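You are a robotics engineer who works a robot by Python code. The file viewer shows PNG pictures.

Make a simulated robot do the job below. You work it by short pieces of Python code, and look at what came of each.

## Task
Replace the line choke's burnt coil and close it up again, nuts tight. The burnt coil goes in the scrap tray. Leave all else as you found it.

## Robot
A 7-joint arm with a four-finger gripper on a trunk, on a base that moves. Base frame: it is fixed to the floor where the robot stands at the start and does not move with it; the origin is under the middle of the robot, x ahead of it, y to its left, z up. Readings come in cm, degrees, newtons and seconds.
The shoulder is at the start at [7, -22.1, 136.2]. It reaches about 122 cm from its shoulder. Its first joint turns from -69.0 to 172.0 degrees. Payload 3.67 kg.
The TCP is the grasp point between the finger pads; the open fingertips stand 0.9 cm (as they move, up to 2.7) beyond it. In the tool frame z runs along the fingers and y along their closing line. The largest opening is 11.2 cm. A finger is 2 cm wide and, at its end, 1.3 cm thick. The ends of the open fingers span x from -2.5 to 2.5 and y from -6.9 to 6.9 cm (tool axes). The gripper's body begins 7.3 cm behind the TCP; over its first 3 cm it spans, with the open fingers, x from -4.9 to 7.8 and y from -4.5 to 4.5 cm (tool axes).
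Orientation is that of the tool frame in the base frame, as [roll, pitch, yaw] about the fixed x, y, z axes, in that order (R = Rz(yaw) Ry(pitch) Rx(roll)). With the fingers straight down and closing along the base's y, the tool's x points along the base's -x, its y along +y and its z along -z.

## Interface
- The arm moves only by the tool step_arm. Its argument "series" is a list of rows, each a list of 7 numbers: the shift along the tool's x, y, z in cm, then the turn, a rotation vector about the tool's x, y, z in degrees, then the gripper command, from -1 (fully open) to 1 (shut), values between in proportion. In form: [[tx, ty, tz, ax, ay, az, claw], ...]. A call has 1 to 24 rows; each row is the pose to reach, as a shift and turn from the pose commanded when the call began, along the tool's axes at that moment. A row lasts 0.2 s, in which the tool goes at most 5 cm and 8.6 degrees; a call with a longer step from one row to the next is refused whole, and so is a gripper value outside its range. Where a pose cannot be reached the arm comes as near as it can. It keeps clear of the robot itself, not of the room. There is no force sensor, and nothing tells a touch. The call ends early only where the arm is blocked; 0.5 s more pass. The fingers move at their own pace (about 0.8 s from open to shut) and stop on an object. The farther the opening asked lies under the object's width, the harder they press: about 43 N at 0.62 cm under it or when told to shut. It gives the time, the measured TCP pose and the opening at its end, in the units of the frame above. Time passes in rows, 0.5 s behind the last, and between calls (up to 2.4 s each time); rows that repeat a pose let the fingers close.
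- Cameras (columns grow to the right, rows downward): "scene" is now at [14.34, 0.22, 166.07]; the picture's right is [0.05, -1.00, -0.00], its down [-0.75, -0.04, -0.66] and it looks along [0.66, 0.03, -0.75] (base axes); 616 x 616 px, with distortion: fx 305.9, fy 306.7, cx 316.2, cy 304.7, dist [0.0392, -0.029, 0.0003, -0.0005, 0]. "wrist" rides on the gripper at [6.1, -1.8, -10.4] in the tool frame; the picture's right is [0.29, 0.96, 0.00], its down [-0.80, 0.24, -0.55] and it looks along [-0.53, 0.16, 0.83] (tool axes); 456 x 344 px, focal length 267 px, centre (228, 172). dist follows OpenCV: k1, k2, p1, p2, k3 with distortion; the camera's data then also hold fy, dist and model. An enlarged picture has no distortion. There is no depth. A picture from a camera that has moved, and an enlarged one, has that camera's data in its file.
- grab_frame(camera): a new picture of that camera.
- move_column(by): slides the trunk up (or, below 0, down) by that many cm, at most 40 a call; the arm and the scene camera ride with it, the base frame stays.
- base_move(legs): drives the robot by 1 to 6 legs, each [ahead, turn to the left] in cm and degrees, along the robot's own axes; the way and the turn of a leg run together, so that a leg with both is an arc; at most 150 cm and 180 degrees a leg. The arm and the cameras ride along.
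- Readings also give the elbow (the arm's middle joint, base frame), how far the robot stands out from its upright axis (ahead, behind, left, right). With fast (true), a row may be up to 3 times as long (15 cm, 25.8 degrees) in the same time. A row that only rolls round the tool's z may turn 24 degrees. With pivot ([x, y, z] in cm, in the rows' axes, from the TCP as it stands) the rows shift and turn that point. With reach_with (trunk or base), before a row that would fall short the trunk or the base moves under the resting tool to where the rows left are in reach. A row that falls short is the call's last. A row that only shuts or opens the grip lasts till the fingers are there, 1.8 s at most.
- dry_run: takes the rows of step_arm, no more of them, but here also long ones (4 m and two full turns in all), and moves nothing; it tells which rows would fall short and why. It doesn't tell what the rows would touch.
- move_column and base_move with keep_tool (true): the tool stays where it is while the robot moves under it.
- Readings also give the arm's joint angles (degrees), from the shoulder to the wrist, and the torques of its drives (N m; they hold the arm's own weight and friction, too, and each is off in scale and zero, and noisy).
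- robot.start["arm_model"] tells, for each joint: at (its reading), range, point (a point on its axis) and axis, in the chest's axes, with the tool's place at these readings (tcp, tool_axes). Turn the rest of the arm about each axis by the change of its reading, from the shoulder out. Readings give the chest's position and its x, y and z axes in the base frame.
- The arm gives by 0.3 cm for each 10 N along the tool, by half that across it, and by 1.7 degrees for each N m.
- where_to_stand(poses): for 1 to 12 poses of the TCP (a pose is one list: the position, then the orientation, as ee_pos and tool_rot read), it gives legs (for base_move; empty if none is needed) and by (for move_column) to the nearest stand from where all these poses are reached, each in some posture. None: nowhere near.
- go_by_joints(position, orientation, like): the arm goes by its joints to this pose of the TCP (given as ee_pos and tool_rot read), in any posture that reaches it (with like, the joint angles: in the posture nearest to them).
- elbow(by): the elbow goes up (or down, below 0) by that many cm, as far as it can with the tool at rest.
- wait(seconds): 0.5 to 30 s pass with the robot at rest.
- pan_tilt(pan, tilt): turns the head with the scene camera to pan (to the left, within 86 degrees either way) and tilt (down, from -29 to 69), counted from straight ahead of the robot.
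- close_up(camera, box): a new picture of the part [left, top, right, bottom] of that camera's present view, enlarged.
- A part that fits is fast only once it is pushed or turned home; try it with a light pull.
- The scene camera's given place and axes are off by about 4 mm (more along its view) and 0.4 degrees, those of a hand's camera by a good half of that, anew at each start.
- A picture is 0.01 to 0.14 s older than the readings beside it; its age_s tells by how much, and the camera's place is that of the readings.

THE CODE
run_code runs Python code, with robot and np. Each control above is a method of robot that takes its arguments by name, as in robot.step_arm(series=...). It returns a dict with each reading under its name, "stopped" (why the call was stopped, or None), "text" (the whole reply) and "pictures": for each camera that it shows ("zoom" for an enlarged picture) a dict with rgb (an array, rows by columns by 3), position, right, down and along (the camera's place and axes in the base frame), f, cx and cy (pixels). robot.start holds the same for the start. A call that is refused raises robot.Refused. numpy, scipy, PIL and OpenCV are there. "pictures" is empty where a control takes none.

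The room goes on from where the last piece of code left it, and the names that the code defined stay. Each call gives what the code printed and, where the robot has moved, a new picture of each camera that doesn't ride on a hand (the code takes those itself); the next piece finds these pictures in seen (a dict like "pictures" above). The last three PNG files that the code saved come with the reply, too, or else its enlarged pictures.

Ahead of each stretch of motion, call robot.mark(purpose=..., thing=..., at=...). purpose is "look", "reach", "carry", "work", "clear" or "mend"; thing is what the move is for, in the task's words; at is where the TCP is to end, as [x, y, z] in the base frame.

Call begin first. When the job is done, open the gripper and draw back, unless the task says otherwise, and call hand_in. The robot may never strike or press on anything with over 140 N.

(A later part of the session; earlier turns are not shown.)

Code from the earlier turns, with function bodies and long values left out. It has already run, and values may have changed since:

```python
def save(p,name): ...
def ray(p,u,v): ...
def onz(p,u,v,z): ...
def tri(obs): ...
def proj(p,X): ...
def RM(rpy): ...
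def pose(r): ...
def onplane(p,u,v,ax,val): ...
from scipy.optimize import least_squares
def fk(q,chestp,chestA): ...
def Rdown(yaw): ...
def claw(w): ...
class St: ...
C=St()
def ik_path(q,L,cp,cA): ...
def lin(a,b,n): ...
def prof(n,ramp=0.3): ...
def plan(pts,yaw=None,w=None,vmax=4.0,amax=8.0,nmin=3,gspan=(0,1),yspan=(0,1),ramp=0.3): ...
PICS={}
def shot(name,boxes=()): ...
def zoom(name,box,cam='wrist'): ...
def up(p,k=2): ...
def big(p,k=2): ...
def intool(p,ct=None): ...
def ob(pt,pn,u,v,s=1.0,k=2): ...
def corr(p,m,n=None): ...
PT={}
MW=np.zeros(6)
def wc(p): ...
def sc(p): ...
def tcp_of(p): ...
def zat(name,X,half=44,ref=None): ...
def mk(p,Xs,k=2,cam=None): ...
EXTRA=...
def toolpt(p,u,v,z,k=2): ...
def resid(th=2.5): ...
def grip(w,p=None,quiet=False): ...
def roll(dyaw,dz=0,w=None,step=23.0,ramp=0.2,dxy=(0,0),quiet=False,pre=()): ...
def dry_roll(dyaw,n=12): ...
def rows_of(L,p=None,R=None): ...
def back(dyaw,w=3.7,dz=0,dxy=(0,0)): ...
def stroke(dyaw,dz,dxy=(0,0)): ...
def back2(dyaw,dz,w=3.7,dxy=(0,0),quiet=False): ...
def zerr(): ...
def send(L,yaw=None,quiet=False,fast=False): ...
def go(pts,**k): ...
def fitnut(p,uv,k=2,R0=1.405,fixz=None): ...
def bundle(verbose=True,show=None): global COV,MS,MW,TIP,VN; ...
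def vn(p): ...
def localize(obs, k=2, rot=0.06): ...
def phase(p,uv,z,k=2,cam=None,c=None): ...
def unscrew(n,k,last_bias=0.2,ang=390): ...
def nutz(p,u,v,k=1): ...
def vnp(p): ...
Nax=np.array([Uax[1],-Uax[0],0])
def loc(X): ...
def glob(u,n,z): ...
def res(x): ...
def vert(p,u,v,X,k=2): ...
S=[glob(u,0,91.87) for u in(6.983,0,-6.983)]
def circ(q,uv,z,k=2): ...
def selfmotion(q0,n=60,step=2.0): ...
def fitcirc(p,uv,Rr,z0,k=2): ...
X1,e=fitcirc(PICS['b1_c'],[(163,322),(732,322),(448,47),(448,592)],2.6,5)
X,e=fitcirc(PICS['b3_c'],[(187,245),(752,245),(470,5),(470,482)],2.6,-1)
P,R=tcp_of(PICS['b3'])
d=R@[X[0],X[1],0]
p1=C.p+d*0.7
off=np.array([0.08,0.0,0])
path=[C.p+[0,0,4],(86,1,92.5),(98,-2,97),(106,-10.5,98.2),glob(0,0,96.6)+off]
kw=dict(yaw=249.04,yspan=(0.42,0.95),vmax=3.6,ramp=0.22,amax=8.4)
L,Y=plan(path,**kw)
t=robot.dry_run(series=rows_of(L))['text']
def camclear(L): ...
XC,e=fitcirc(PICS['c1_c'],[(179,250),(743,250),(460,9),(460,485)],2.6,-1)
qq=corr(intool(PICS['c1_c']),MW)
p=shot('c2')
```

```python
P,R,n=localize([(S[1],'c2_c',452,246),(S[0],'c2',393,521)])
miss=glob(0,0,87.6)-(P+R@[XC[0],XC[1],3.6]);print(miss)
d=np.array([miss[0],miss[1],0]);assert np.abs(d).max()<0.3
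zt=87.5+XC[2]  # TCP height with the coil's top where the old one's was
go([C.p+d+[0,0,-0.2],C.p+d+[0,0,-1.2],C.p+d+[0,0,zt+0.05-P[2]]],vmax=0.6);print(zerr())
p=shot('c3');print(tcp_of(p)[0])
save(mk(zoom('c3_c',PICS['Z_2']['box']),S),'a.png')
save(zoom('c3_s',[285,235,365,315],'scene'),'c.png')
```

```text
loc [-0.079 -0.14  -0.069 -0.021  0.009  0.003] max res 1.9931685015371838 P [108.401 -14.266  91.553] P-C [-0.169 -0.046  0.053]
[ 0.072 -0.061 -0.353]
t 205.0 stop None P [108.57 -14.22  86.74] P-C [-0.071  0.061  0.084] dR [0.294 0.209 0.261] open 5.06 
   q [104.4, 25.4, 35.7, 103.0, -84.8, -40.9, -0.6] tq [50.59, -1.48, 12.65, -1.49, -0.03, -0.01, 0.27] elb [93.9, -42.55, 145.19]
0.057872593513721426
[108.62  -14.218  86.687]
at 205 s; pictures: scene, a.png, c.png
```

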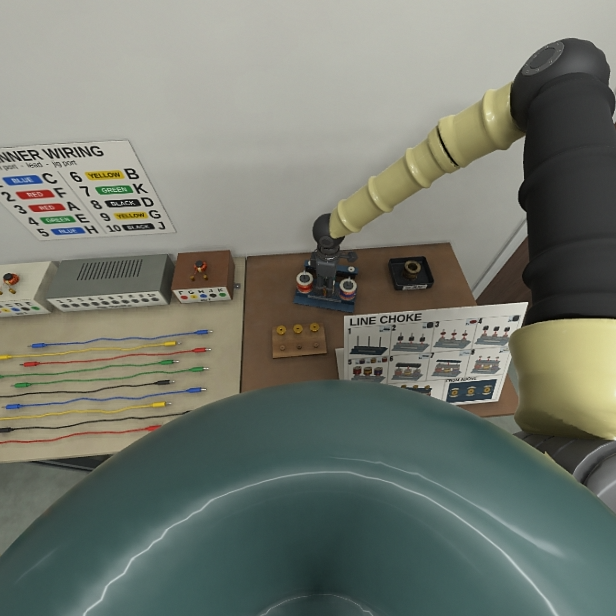

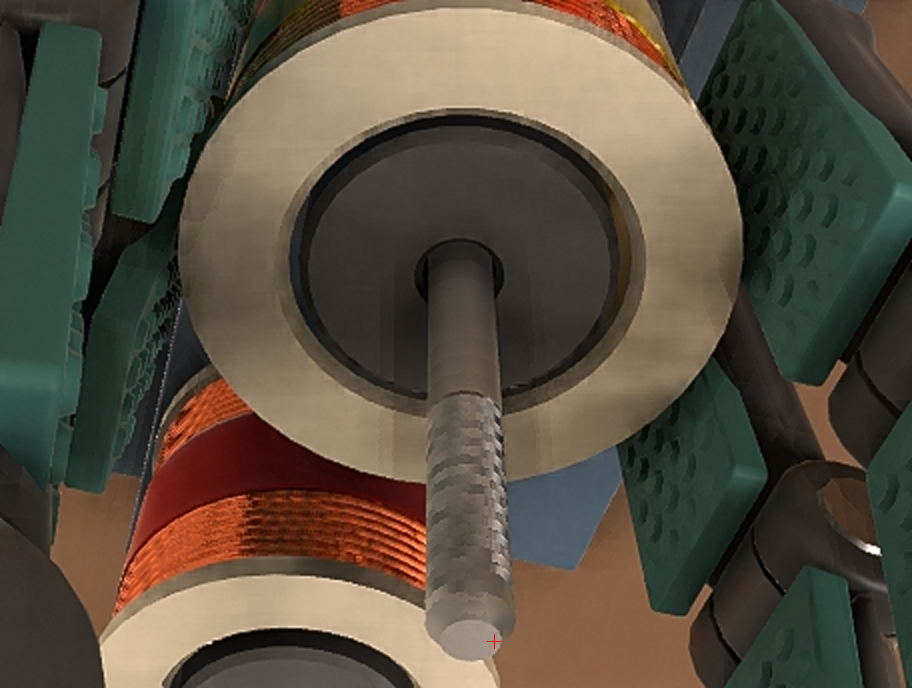

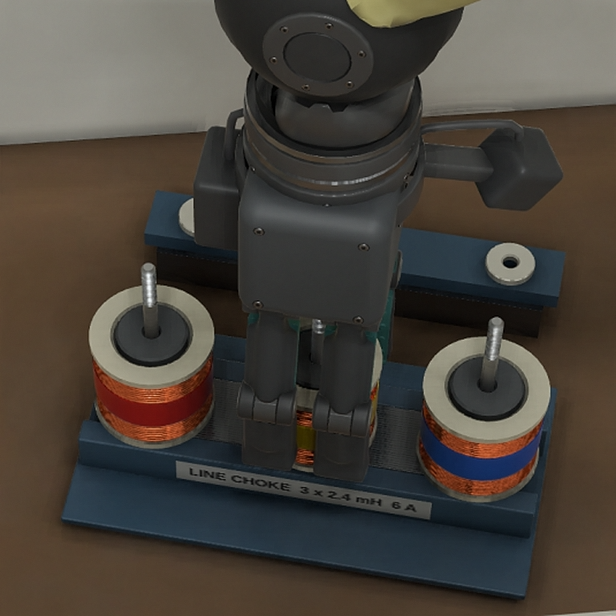

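```python
go([C.p+[0,0,-0.17]],nmin=2);print(zerr())
robot.mark(purpose='clear',thing='spare yellow coil',at=[108.5,-14.2,94.5])
send([(C.p+[0,0,0.05],C.R,claw(5.2)),(C.p+[0,0,0.1],C.R,claw(6.4)),(C.p+[0,0,0.1],C.R,claw(6.4))],quiet=True)
# where the stack lies, from the pictures taken at its release
PX,RX=tcp_of(PICS['X']);print(PX)
save(np.hstack([PICS['X_2']['rgb'],PICS['X_3']['rgb']]),'a.png')
zw=80.27+(90.8-87.6)
qq=corr(PICS['c2'],MW,n)
w2=onz(qq,161/2,110/2,zw);w1=onz(qq,162/2,294/2,zw);print(loc(w2),loc(w1))
robot.mark(purpose='reach',thing='yoke with clamp bar and washers',at=[118,-17.9,83.2])
off=np.array([0.1,0.0,0]);st=glob(0,10.2,0)+off
path=[C.p+[0,0,5],C.p+[0,0,8],glob(0,4,96.3)+off,glob(0,9.4,93)+off,st+[0,0,88],st+[0,0,83.15]]
kw=dict(w=5.0,gspan=(0.35,0.7),vmax=2.6,ramp=0.22)
L,Y=plan(path,**kw);print(len(L));print(np.array([loc(l[0]-off) for l in L]));assert len(L)<=24
assert abs(loc(w2)[1]-10.2)<0.4
go(path,**kw)
p=shot('d1');print(tcp_of(p)[0]);save(up(p),'b.png')
a=zoom('d1_2',PICS['S_2']['box']);b_=zoom('d1_3',PICS['S_3']['box'])
save(zoom('d1_s',[285,235,365,315],'scene'),'c.png')
```

```text
t 205.7 stop None P [108.5  -14.23  86.57] P-C [-0.141  0.051  0.084] dR [0.2   0.245 0.26 ] open 5.06 
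   q [104.3, 25.3, 35.7, 102.9, -84.9, -40.7, -0.6] tq [49.89, -1.7, 12.47, -1.99, 0.0, -0.01, 0.22] elb [93.78, -42.61, 144.89]
0.06729046490993085
[118.108 -17.846  83.169]
[-0.036 10.046 83.47 ] [ 6.932 10.056 83.47 ]
17
[[-0.02   0.063 87.082]
 [-0.02   0.063 88.357]
 [-0.02   0.063 90.101]
 [-0.02   0.063 91.944]
 [-0.02   0.063 93.737]
 [-0.019  0.257 94.985]
 [-0.009  2.066 95.938]
 [ 0.001  4.213 96.291]
 [ 0.002  6.434 95.574]
 [ 0.001  8.54  94.147]
 [-0.     9.538 92.585]
 [-0.     9.973 90.631]
 [ 0.    10.191 88.475]
 [-0.    10.2   86.49 ]
 [-0.    10.2   84.768]
 [-0.    10.2   83.59 ]
 [-0.    10.2   83.15 ]]
t 210.2 stop None P [118.04 -17.82  83.08] P-C [-0.075  0.069 -0.07 ] dR [-0.093  0.035  0.36 ] open 5.06 
   q [97.6, 25.2, 38.9, 86.5, -76.2, -43.4, -17.1] tq [53.75, -0.56, 12.42, -3.2, -0.04, 0.0, 0.23] elb [94.54, -41.97, 139.61]
[118.041 -17.966  83.157]
at 210 s; pictures: scene, a.png, b.png, c.png
```

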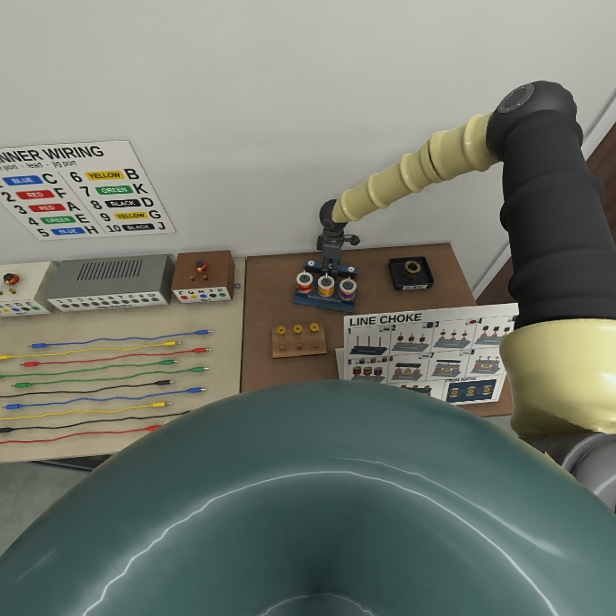

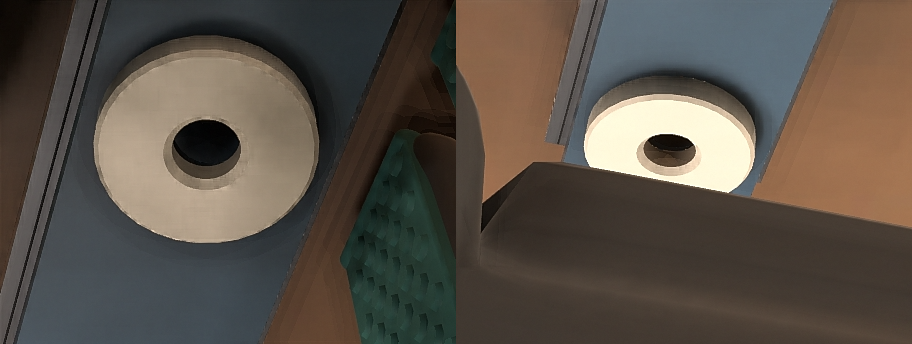

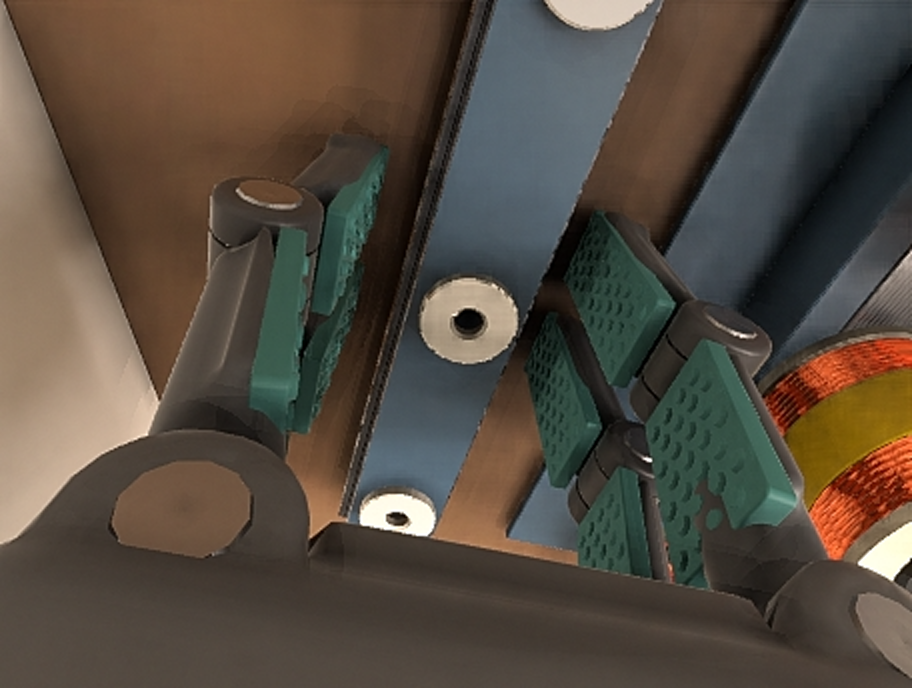

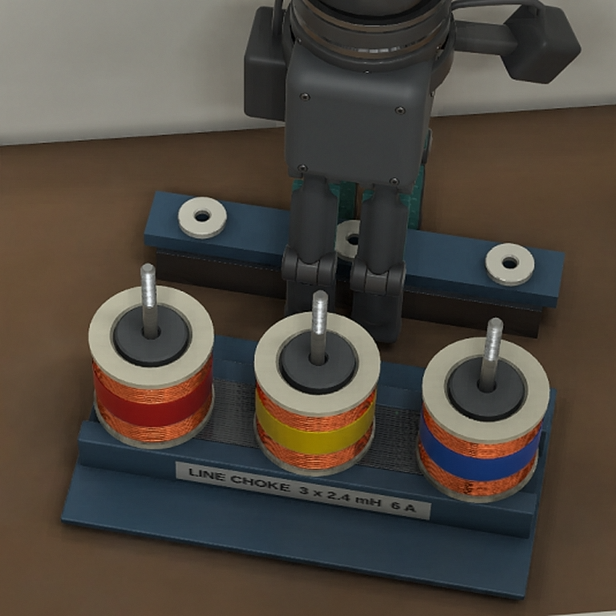

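```python
save(big(PICS['d1_2']),'a.png');save(big(PICS['d1_3']),'b.png');save(big(PICS['W_2']),'c.png')
```

```text
at 210 s; pictures: a.png, b.png, c.png
```

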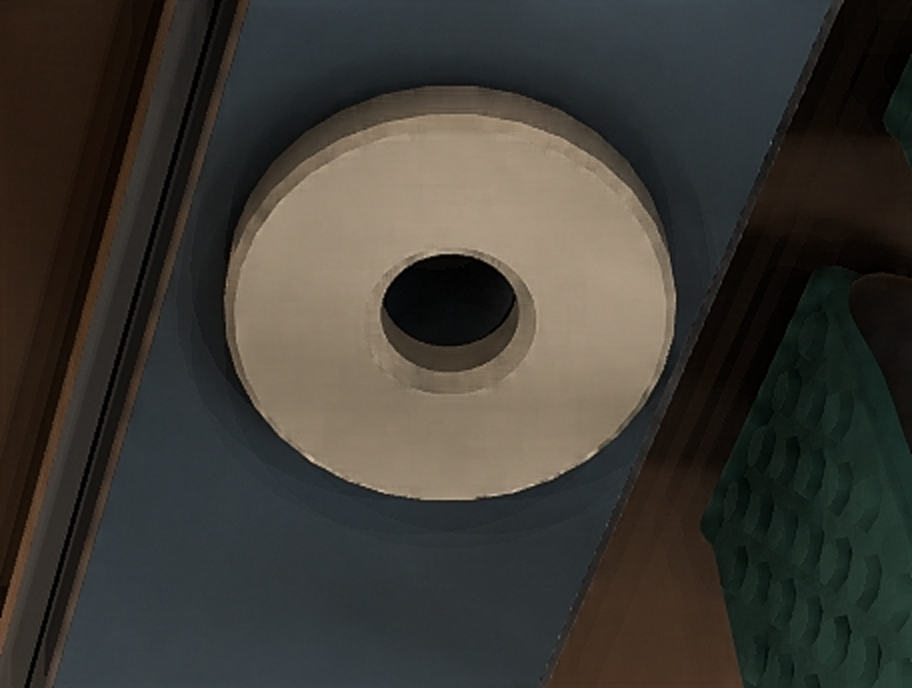

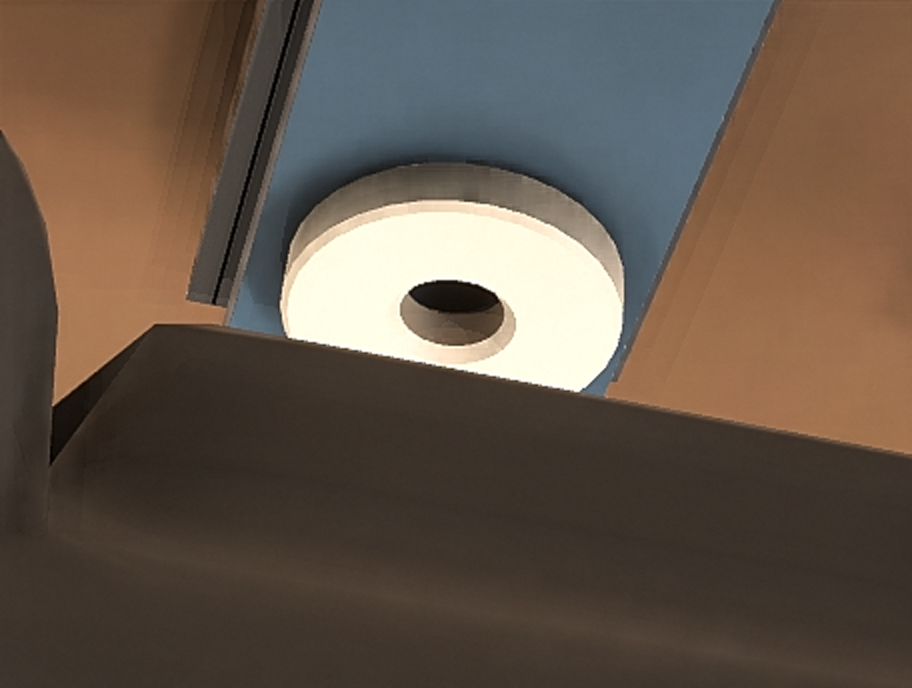

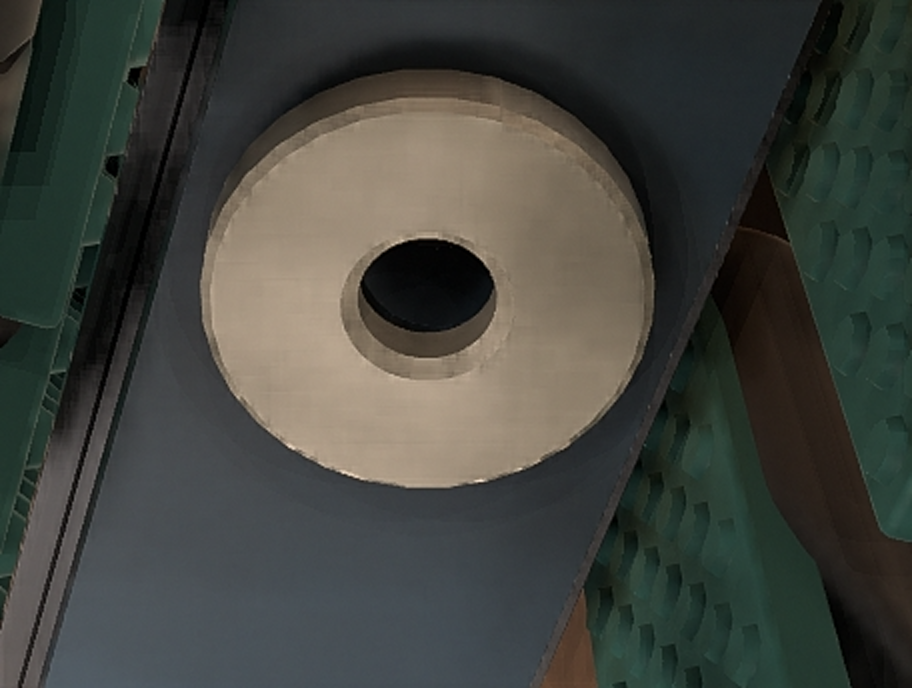

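```python
robot.mark(purpose='carry',thing='yoke with clamp bar and washers',at=[108.5,-14.2,90.6])
p1=C.p-0.05*Nax+[0,0,0.03]
send([(p1,C.R,claw(3.9)),(p1,C.R,claw(3.4)),(p1,C.R,claw(3.0)),(p1,C.R,1.0)])
shot('d2');zoom('d2_2',PICS['S_2']['box']);zoom('d2_3',PICS['S_3']['box'])
off=np.array([0.1,0.0,0])
path=[C.p+[0,0,4],glob(0,9.3,92.5)+off,glob(0,5,96.2)+off,glob(0,1.2,96.4)+off,glob(0,0,95.3)+off]
kw=dict(vmax=1.8,ramp=0.25,yaw=248.85)
L,Y=plan(path,**kw);print(len(L));print(np.array([loc(l[0]-off) for l in L]));assert len(L)<=24
go(path,**kw)
p=shot('e1');print(tcp_of(p)[0]);save(up(p),'b.png')
a=zoom('e1_2',PICS['S_2']['box']);b_=zoom('e1_3',PICS['S_3']['box'])
save(np.vstack([np.hstack([PICS['d2_2']['rgb'],PICS['d2_3']['rgb']]),np.hstack([a['rgb'],b_['rgb']])]),'a.png')
save(zoom('e1_s',[285,235,365,315],'scene'),'c.png')
```

```text
t 212.1 stop None P [118.03 -17.82  83.27] P-C [-0.038  0.051  0.09 ] dR [-0.   -0.    0.36] open 3.16 
   q [97.7, 25.3, 39.0, 86.6, -76.1, -43.5, -17.2] tq [52.2, 1.38, 12.72, -3.75, -0.07, 0.54, -0.03] elb [94.47, -42.24, 139.62]
18
[[-0.    10.15  83.424]
 [-0.    10.15  84.085]
 [-0.    10.15  85.105]
 [-0.    10.15  86.386]
 [-0.    10.134 87.814]
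 [ 0.     9.983 89.384]
 [-0.     9.708 90.957]
 [-0.     9.346 92.355]
 [-0.     8.671 93.635]
 [ 0.     7.469 94.906]
 [-0.     6.051 95.865]
 [ 0.     4.716 96.227]
 [ 0.     3.291 96.328]
 [ 0.     1.914 96.388]
 [-0.     0.966 96.359]
 [-0.     0.39  95.912]
 [ 0.     0.091 95.47 ]
 [ 0.     0.    95.3  ]]
t 216.1 stop None P [108.47 -14.31  95.36] P-C [-0.12 -0.07  0.06] dR [ 0.036  0.093 -0.05 ] open 3.16 
   q [111.7, 28.0, 37.3, 107.6, -80.2, -45.4, -2.4] tq [53.57, -2.31, 16.15, -3.29, -0.04, 0.01, 0.25] elb [91.11, -44.67, 150.61]
[108.4   -14.282  95.451]
at 216 s; pictures: scene, b.png, a.png, c.png
```

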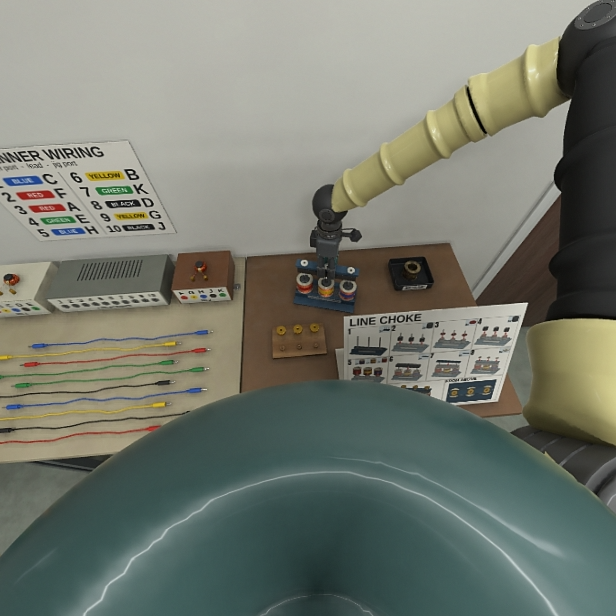

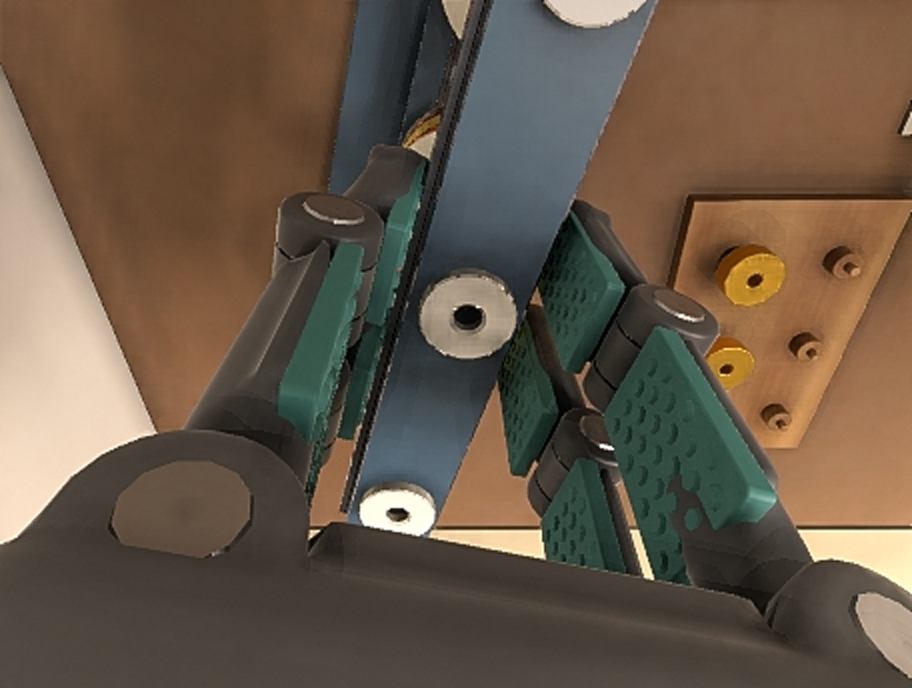

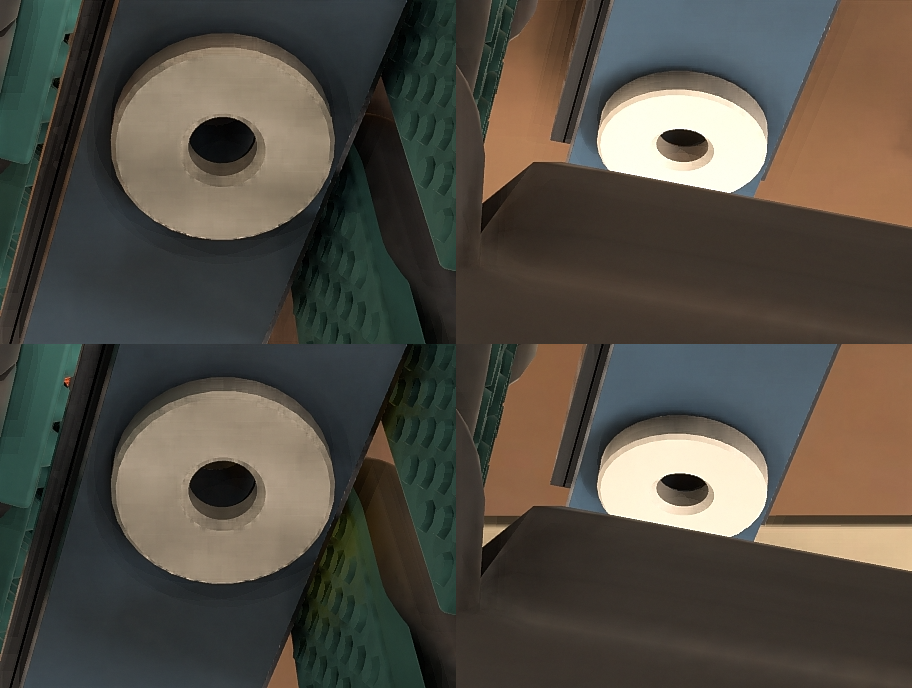

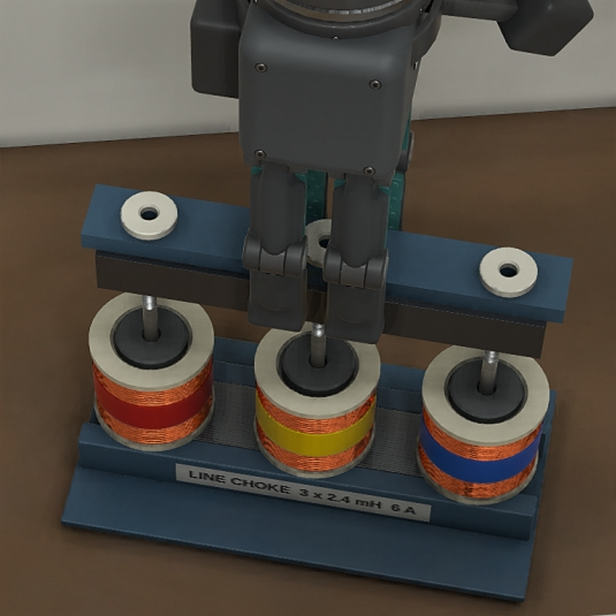

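```python
save(mk(zat('e1_p',(PT['pF3']+PT['pF2'])/2,half=55,ref='e1'),[PT['pF3'],PT['pF2']]),'a.png')
save(big(PICS['e1_3']),'b.png');save(big(PICS['e1_2']),'c.png')
```

```text
at 216 s; pictures: a.png, b.png, c.png
```

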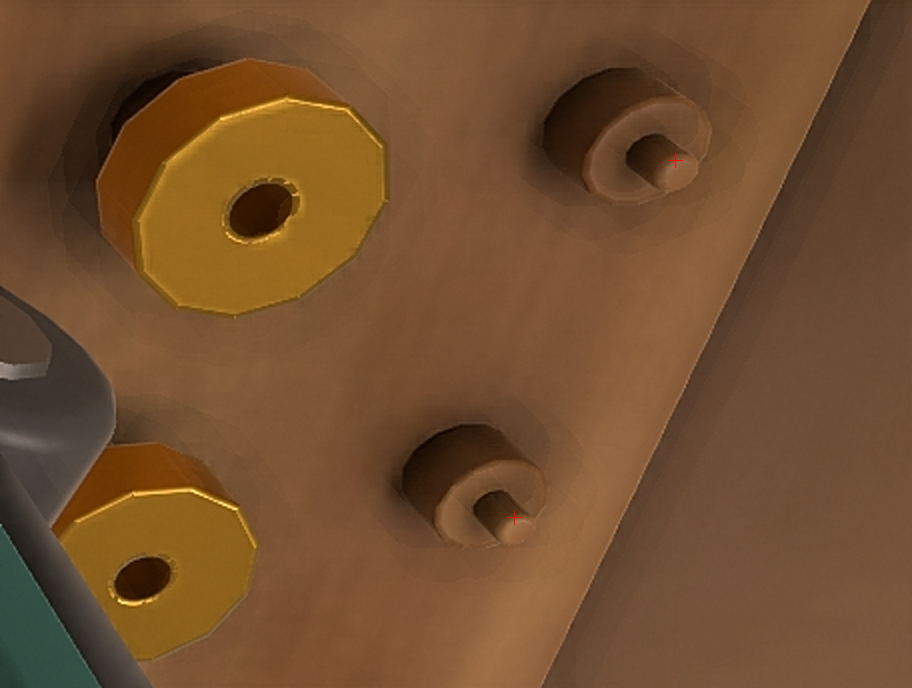

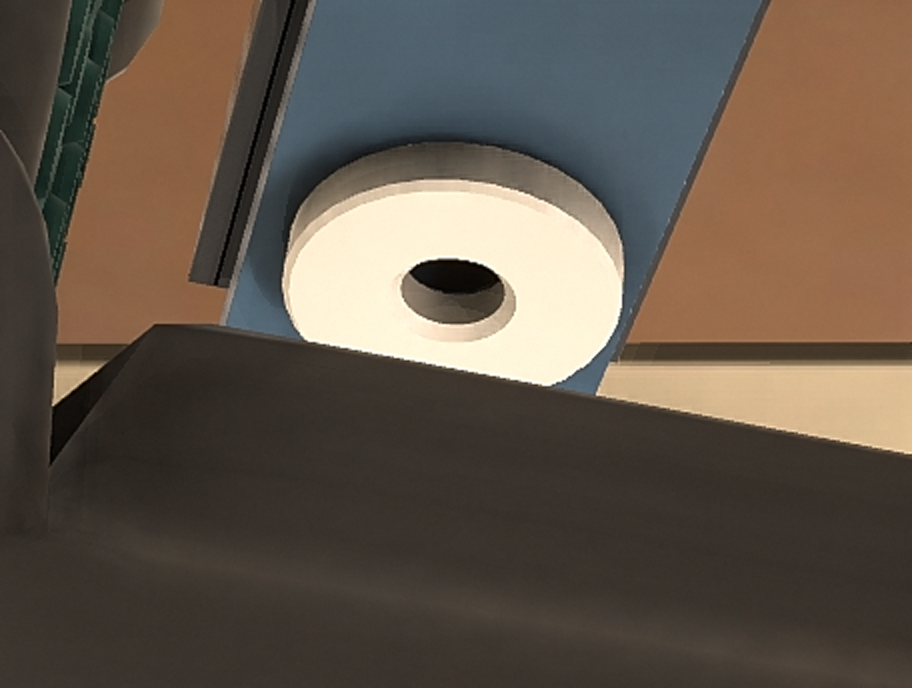

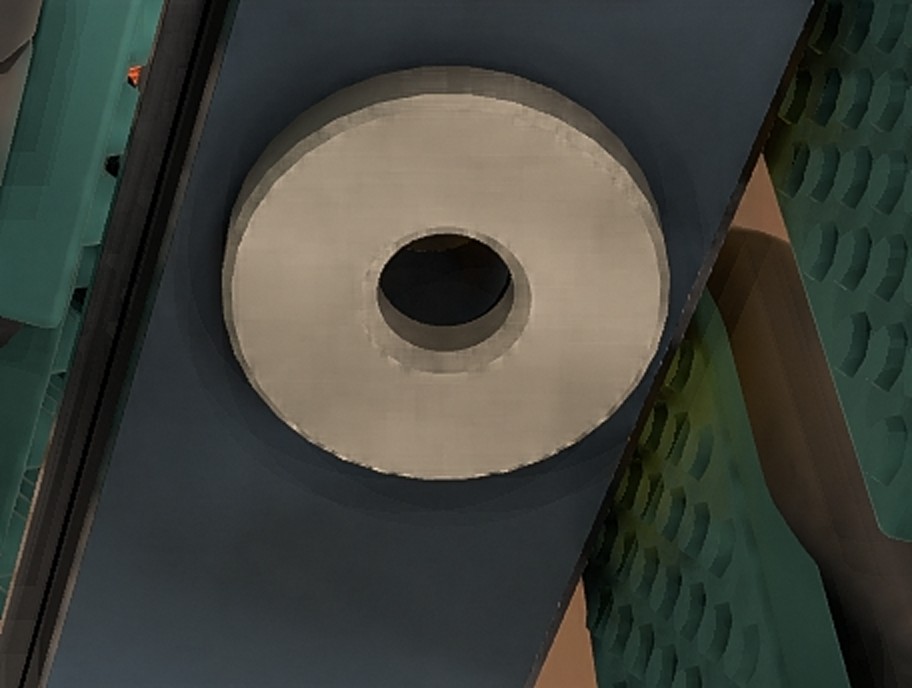

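```python
ob('s2','c2_c',452,246,0.8);ob('s1','c2',393,521,1);ob('m3','c2_p',479,404,1);ob('qF3','c2_p',872,335,3)
ob('m3','e1_p',261,211,1);ob('m2','e1_p',142,580,1);ob('qF3','e1_p',647,150,1);ob('qF2','e1_p',490,504,1);ob('pF3','e1_p',679,174,1.5);ob('pF2','e1_p',514,529,1.5)
ob('m3','O',404,401,0.7);ob('qF2','O_2',497,300);ob('pF2','O_2',463,341);ob('pB1','O_1',470,338);ob('m2','Q',404,398,0.7);ob('m3','Q',362,500,0.7);ob('pF1','Q_1',435,330);ob('pF2','Q_2',437,339)
ob('s2','R_2',448.5,395);ob('s3','R_3',437,440);ob('m3','R',85,28,0.8);ob('s2','Y_2',451,489);ob('s3','Y_3',421,582);ob('m3','Y',75,27,0.8)
ob('s1','M_n1',500,348,2);ob('s1','a1_c',148,192,1.5,1);ob('s2','a1_c',320,219,1.5,1);ob('s3','a1_c',496,246,1.5,1);ob('m3','M_s',266,429,1,1)
ob('n1','M_s',204,83,1,1);ob('n2','M_s',339,104,1,1);ob('pF3','M_s',274,535,1.5,1)
EXTRA.append(lambda g:np.r_[(g('qF2')-g('pF2'))[:2]/0.01,(g('qF2')[2]-g('qF3')[2])/0.01,(g('s1')-g('n1'))[:2]/0.02,(g('s1')[2]-g('s2')[2])/0.01,(g('s3')[2]-g('s2')[2])/0.01,(g('m2')[2]-g('m3')[2])/0.01,(g('m2')-g('pB2'))[:2]/0.06,(g('m3')-g('pB3'))[:2]/0.06])
bundle();resid()
```

```text
rms 0.45811809665989645 max 2.452176824568012
MW [-0.155  0.147  0.176  0.094 -0.334  0.046] [0.021 0.101 0.15  0.076 0.074 0.089]
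MS [ 0.147 -0.172 -0.235 -0.389 -0.206 -0.199] [0.269 0.298 0.227 0.18  0.162 0.11 ]
tip {5.07: np.float64(2.291794443616054), 11.21: np.float64(0.5642291089571772)} [0.051 0.013]
barBL [113.017  -5.886  90.492] [0.037 0.042 0.184]
barBR [106.349 -23.396  90.487] [0.029 0.032 0.184]
barFL [110.586  -4.952  90.482] [0.037 0.043 0.184]
barFR [103.934 -22.488  90.48 ] [0.029 0.031 0.184]
baseBR [110.024 -25.393  80.894] [0.037 0.046 0.221]
baseFL [107.411  -2.98   80.046] [0.313 0.069 0.456]
baseFR [ 99.869 -21.516  80.957] [0.04  0.043 0.201]
m2 [95.658 -3.138 83.65 ] [0.039 0.043 0.184]
m3 [95.333 -8.191 83.649] [0.033 0.032 0.184]
n1 [110.971  -7.666  92.394] [0.032 0.035 0.182]
n2 [108.484 -14.192  92.395] [0.024 0.026 0.181]
n3 [106.    -20.715  92.387] [0.026 0.028 0.182]
pB1 [96.13   1.772 82.708] [0.038 0.038 0.186]
pB2 [95.714 -3.208 82.694] [0.033 0.033 0.184]
pB3 [95.303 -8.186 82.688] [0.036 0.036 0.186]
pF1 [90.966  2.18  82.686] [0.044 0.042 0.186]
pF2 [90.554 -2.8   82.693] [0.039 0.036 0.184]
pF3 [90.142 -7.772 82.682] [0.037 0.036 0.185]
qB2 [95.715 -3.208 82.105] [0.034 0.034 0.185]
qB3 [95.303 -8.184 82.104] [0.036 0.036 0.185]
qF2 [90.548 -2.798 82.107] [0.039 0.037 0.185]
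qF3 [90.141 -7.773 82.106] [0.037 0.036 0.185]
s1 [110.964  -7.659  91.925] [0.034 0.037 0.182]
s2 [108.482 -14.184  91.924] [0.024 0.026 0.182]
s3 [105.991 -20.716  91.924] [0.026 0.029 0.182]
w[101.14 -16.72 115.29][ 0.327 -0.44  -0.836] [ 0.011  0.026 -0.008 -0.003 -0.005  0.01 ]
w[107.94 -20.62 105.83][ 0.041  0.554 -0.832] [-0.008 -0.027 -0.035 -0.024 -0.008  0.007]
w[108.07 -20.47 102.  ][ 0.037  0.554 -0.832] [-0.084 -0.078 -0.018 -0.007  0.016  0.003]
w[108.78  -8.01 105.08][-0.042 -0.551 -0.833] [ 0.066  0.022  0.005  0.006 -0.012  0.004]
w[108.89  -7.8  105.65][-0.043 -0.552 -0.833] [ 0.042 -0.047 -0.013 -0.011 -0.016  0.002]
w[111.03 -16.88 109.85][-0.471 -0.291 -0.833] [-0.009 -0.032  0.034  0.007  0.006  0.004]
w[112.27 -21.41 104.23][-0.554  0.05  -0.831] [-0.043  0.078  0.007 -0.002 -0.007 -0.033]
w[114.71 -14.23 106.39][-0.555 -0.02  -0.831] [ 0.033  0.087 -0.     0.014  0.003 -0.017]
w[93.43 -2.08 99.36][ 0.16  -0.535 -0.829] [-0.042 -0.008  0.054 -0.009  0.015  0.005]
w[93.93  2.69 96.53][ 0.164 -0.529 -0.833] [-0.033  0.001 -0.026  0.     0.007  0.006]
w[94.19  7.74 96.61][ 0.163 -0.53  -0.832] [ 0.062 -0.007  0.    -0.001 -0.015  0.013]
at 216 s; pictures: none, as the robot has not moved
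```

```python
Uax=(PT['s1']-PT['s3']);Uax[2]=0;Uax/=np.linalg.norm(Uax);Nax=np.array([Uax[1],-Uax[0],0])
CEN=(PT['s1']+PT['s2']+PT['s3'])/3;CEN[2]=0;S=[PT['s1'],PT['s2'],PT['s3']];print(CEN,np.degrees(np.arctan2(Uax[1],Uax[0])),[loc(s) for s in S])
def tp(pn,u,v,z): return toolpt(PICS[pn],u,v,z)
def widthfit(pn,a,b,W):
    f=lambda z:np.linalg.norm(tp(pn,*a,z[0])-tp(pn,*b,z[0]))-W
    return least_squares(f,[1.]).x[0]
# reference: first grasp view, where the stud places are known
P0_,R0_,n0_=localize([(S[1],'S_2',446,426),(glob(0.013,0.006,90.82),'S_2',444,304),(glob(-7.007,0.006,90.82),'S_3',447,312)])
zt0=P0_[2]-89.69
for uv in((189,290),(624,374)): print('ref corner',loc(P0_+R0_@tp('S_3',*uv,zt0)),zt0)
Pe,Re=tcp_of(corr(PICS['e1'],np.zeros(6),vn(PICS['e1'])));print('Pe',Pe,loc(Pe),Pe-C.p,np.degrees(np.arctan2(Re[1,0],Re[0,0])))
for zz in (0.85,0.95,1.05):
    print(zz,[loc(Pe+Re@tp('e1_3',*uv,zz)) for uv in((189,280),(618,361))],'w1',loc(Pe+Re@tp('e1_3',453,299,zz-1.13)),'w2',loc(Pe+Re@tp('e1_2',446,300,zz-1.13)))
    print('   edges',[loc(Pe+Re@tp('e1_2',*uv,zz))[:2] for uv in((168,0),(826,0),(535,688),(5,625))])
print('washer depth',fitcirc(PICS['e1_2'],[(222,285),(670,285),(446,94),(446,481)],1.1,0),fitcirc(PICS['S_2'],[(219,290),(672,290),(445,102),(445,491)],1.1,0))
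save(big(zoom('e1_4',[260,0,340,60])),'a.png')
```

```text
[108.479 -14.186   0.   ] 69.15055964244813 [array([ 6.985, -0.001, 91.925]), array([ 0.003,  0.001, 91.924]), array([-6.988, -0.001, 91.924])]
loc [ 0.054 -0.079  0.005  0.01  -0.014  0.009] max res 1.596051394653865 P [108.458 -14.244  90.597] P-C [-0.132 -0.004 -4.703]
ref corner [-8.728 -1.591 89.709] 0.9072098823739054
ref corner [-8.734  1.601 89.697] 0.9072098823739054
Pe [108.393 -14.314  95.413] [-0.15  -0.035 95.413] [-0.196 -0.074  0.113] -111.25047895320904
0.85 [array([ 8.329,  1.614, 94.574]), array([ 8.328, -1.5  , 94.584])] w1 [ 6.589  0.002 95.706] w2 [-0.265 -0.033 95.693]
   edges [array([-0.89 ,  1.577]), array([-1.804, -1.551]), array([ 2.798, -1.535]), array([3.219, 1.587])]
0.95 [array([ 8.457,  1.611, 94.474]), array([ 8.456, -1.53 , 94.485])] w1 [ 6.714 -0.017 95.606] w2 [-0.208 -0.052 95.593]
   edges [array([-0.845,  1.574]), array([-1.767, -1.582]), array([ 2.876, -1.566]), array([3.301, 1.584])]
1.05 [array([ 8.585,  1.609, 94.374]), array([ 8.584, -1.56 , 94.385])] w1 [ 6.839 -0.035 95.506] w2 [-0.152 -0.071 95.493]
   edges [array([-0.799,  1.571]), array([-1.73 , -1.612]), array([ 2.955, -1.596]), array([3.383, 1.581])]
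washer depth (array([-0.   ,  0.036, -0.051]), np.float64(0.0014723457737209067)) (array([ 0.019,  0.026, -0.173]), np.float64(0.0008863069049882544))
at 216 s; pictures: a.png
```

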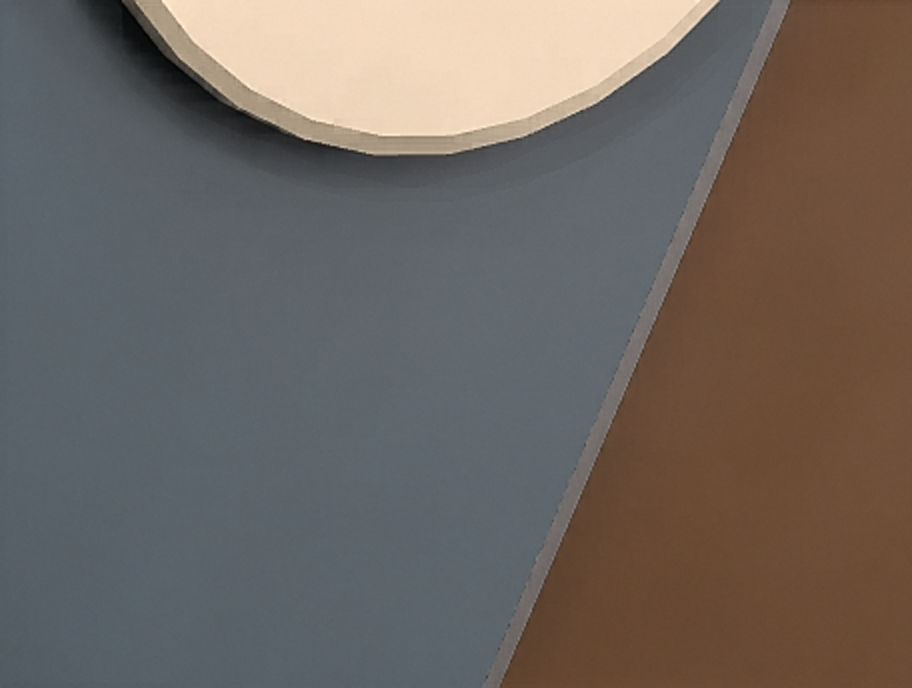

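```python
d=0.147*Uax+0.035*Nax
go([C.p+d,C.p+d+[0,0,-0.9]],yaw=C.yaw+0.35,yspan=(0,0.3),vmax=0.25);print(zerr())
p=shot('e2');print(tcp_of(p)[0])
a=zoom('e2_2',PICS['S_2']['box']);b_=zoom('e2_3',PICS['S_3']['box'])
save(np.vstack([np.hstack([PICS['e1_2']['rgb'],PICS['e1_3']['rgb']]),np.hstack([a['rgb'],b_['rgb']])]),'a.png')
save(zoom('e2_s',[285,235,365,315],'scene'),'c.png')
```

```text
t 217.9 stop None P [108.52 -14.15  94.52] P-C [-0.155 -0.035  0.12 ] dR [-0.116  0.258 -0.1  ] open 3.16 
   q [110.7, 27.8, 37.6, 106.8, -80.5, -45.4, -2.8] tq [53.75, -1.49, 16.59, -4.52, -0.23, 0.12, 0.08] elb [91.42, -44.12, 150.1]
0.12384250061047908
[108.597 -14.083  94.528]
at 218 s; pictures: scene, a.png, c.png
```

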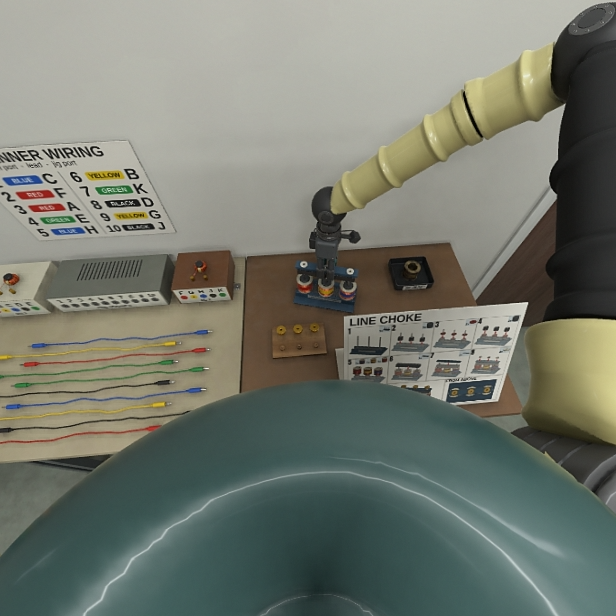

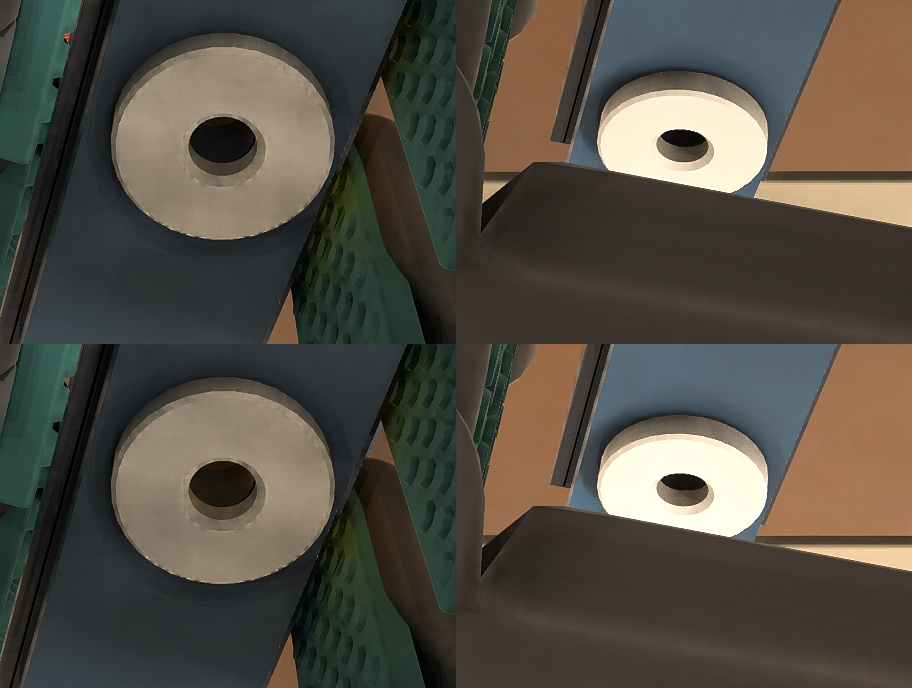

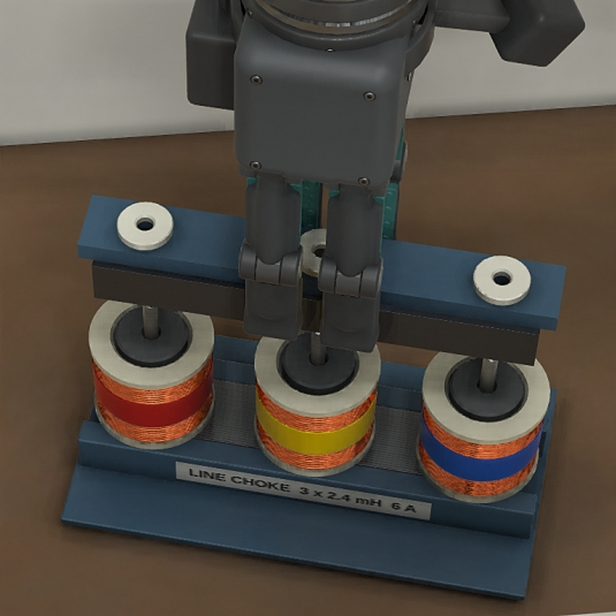

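```python
go([C.p+[0,0,-2.65]],vmax=0.4);print(zerr())
p=shot('e3');print(tcp_of(p)[0])
a=zoom('e3_2',PICS['S_2']['box']);b_=zoom('e3_3',PICS['S_3']['box'])
save(np.vstack([np.hstack([PICS['e2_2']['rgb'],PICS['e2_3']['rgb']]),np.hstack([a['rgb'],b_['rgb']])]),'a.png')
save(zoom('e3_s',[290,245,360,315],'scene'),'c.png')
```

```text
t 220.0 stop None P [108.62 -14.18  91.85] P-C [-0.055 -0.065  0.1  ] dR [-0.116  0.258 -0.   ] open 3.16 
   q [108.3, 27.0, 37.1, 105.6, -82.4, -43.9, -1.9] tq [54.88, -2.21, 17.49, -2.6, 0.14, 0.5, 0.18] elb [92.26, -43.76, 148.26]
0.07253423006388005
[108.669 -14.036  91.795]
at 220 s; pictures: scene, a.png, c.png
```

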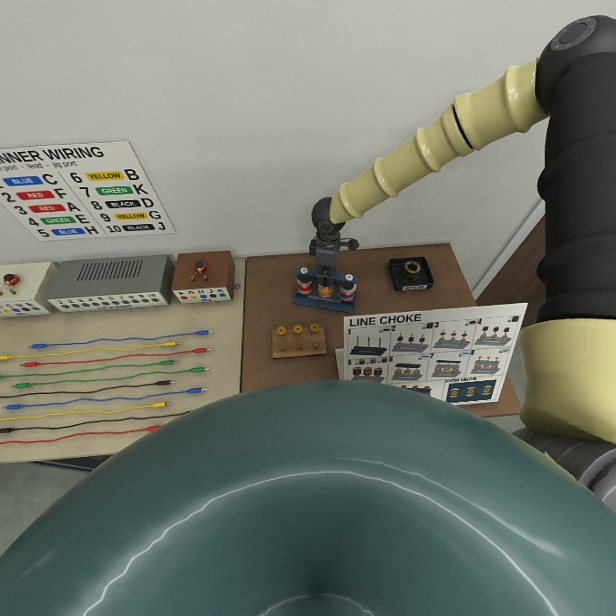

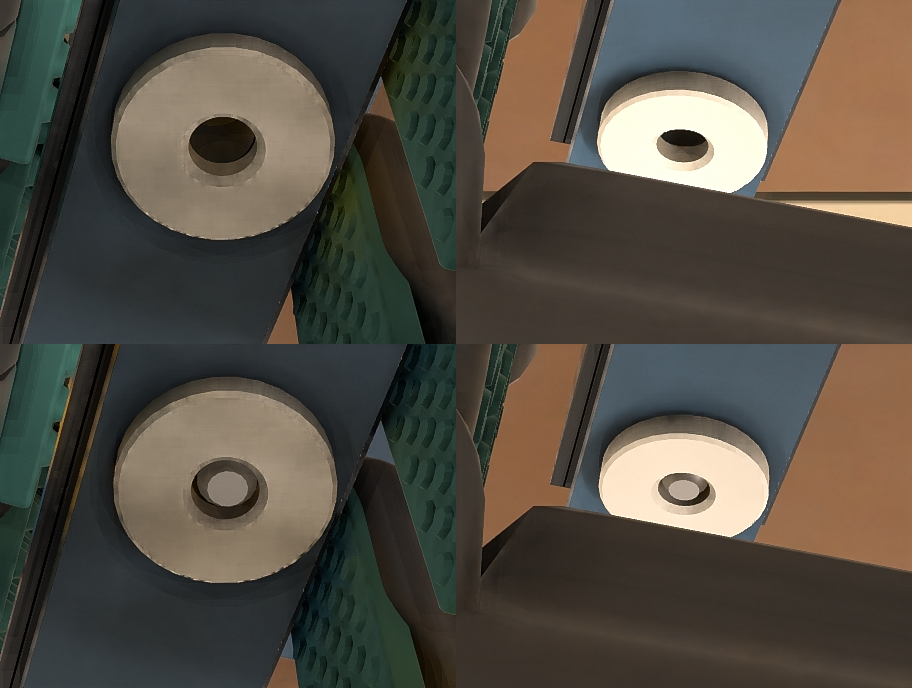

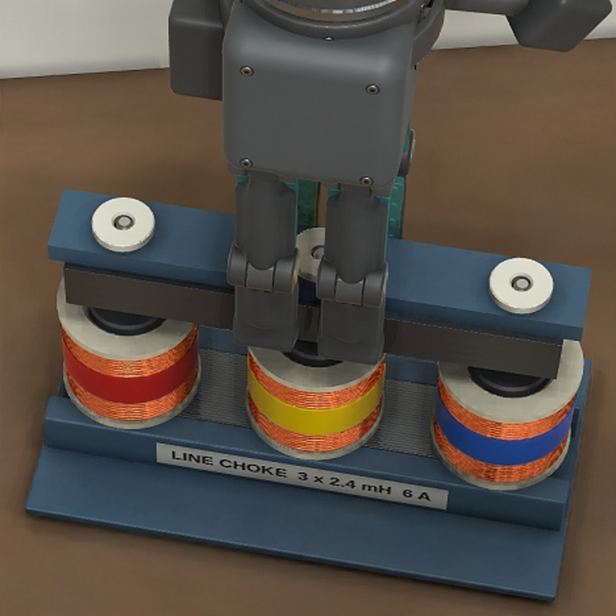

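```python
go([C.p+[0,0,-1.17]],vmax=0.35);print(zerr())
p=shot('e4');print(tcp_of(p)[0])
a=zoom('e4_2',PICS['S_2']['box']);b_=zoom('e4_3',PICS['S_3']['box'])
save(np.vstack([np.hstack([PICS['S1_2']['rgb'],PICS['S1_3']['rgb']]),np.hstack([a['rgb'],b_['rgb']])]),'a.png')
save(zoom('e4_s',[290,245,360,315],'scene'),'c.png')
print('nut phases',phase(PICS['e1_p'],[(287,97),(346,110),(386,150),(389,201),(357,255),(300,298),(235,318),(177,307),(141,272),(132,222),(163,163),(220,117)],83.6),
 phase(PICS['e1_p'],[(188,487),(237,505),(257,545),(248,591),(206,636),(150,661),(131,492),(77,520)],83.6,c=PT['m2']))
```

```text
t 221.1 stop None P [108.64 -14.16  90.73] P-C [-0.035 -0.045  0.15 ] dR [-0.058  0.129 -0.   ] open 3.16 
   q [107.5, 26.6, 36.7, 105.0, -82.9, -43.1, -1.6] tq [51.06, -1.72, 13.86, -1.04, 0.37, -0.15, 0.1] elb [92.73, -43.28, 147.83]
0.2225193602594544
[108.498 -14.168  90.875]
nut phases (np.float64(0.507259865824729), array([95.301, -8.107, 83.6  ]), np.float64(1.372117283442874)) (np.float64(14.577950600891226), array([95.658, -3.138, 83.65 ]), np.float64(1.3775732847744935))
at 221 s; pictures: scene, a.png, c.png
```

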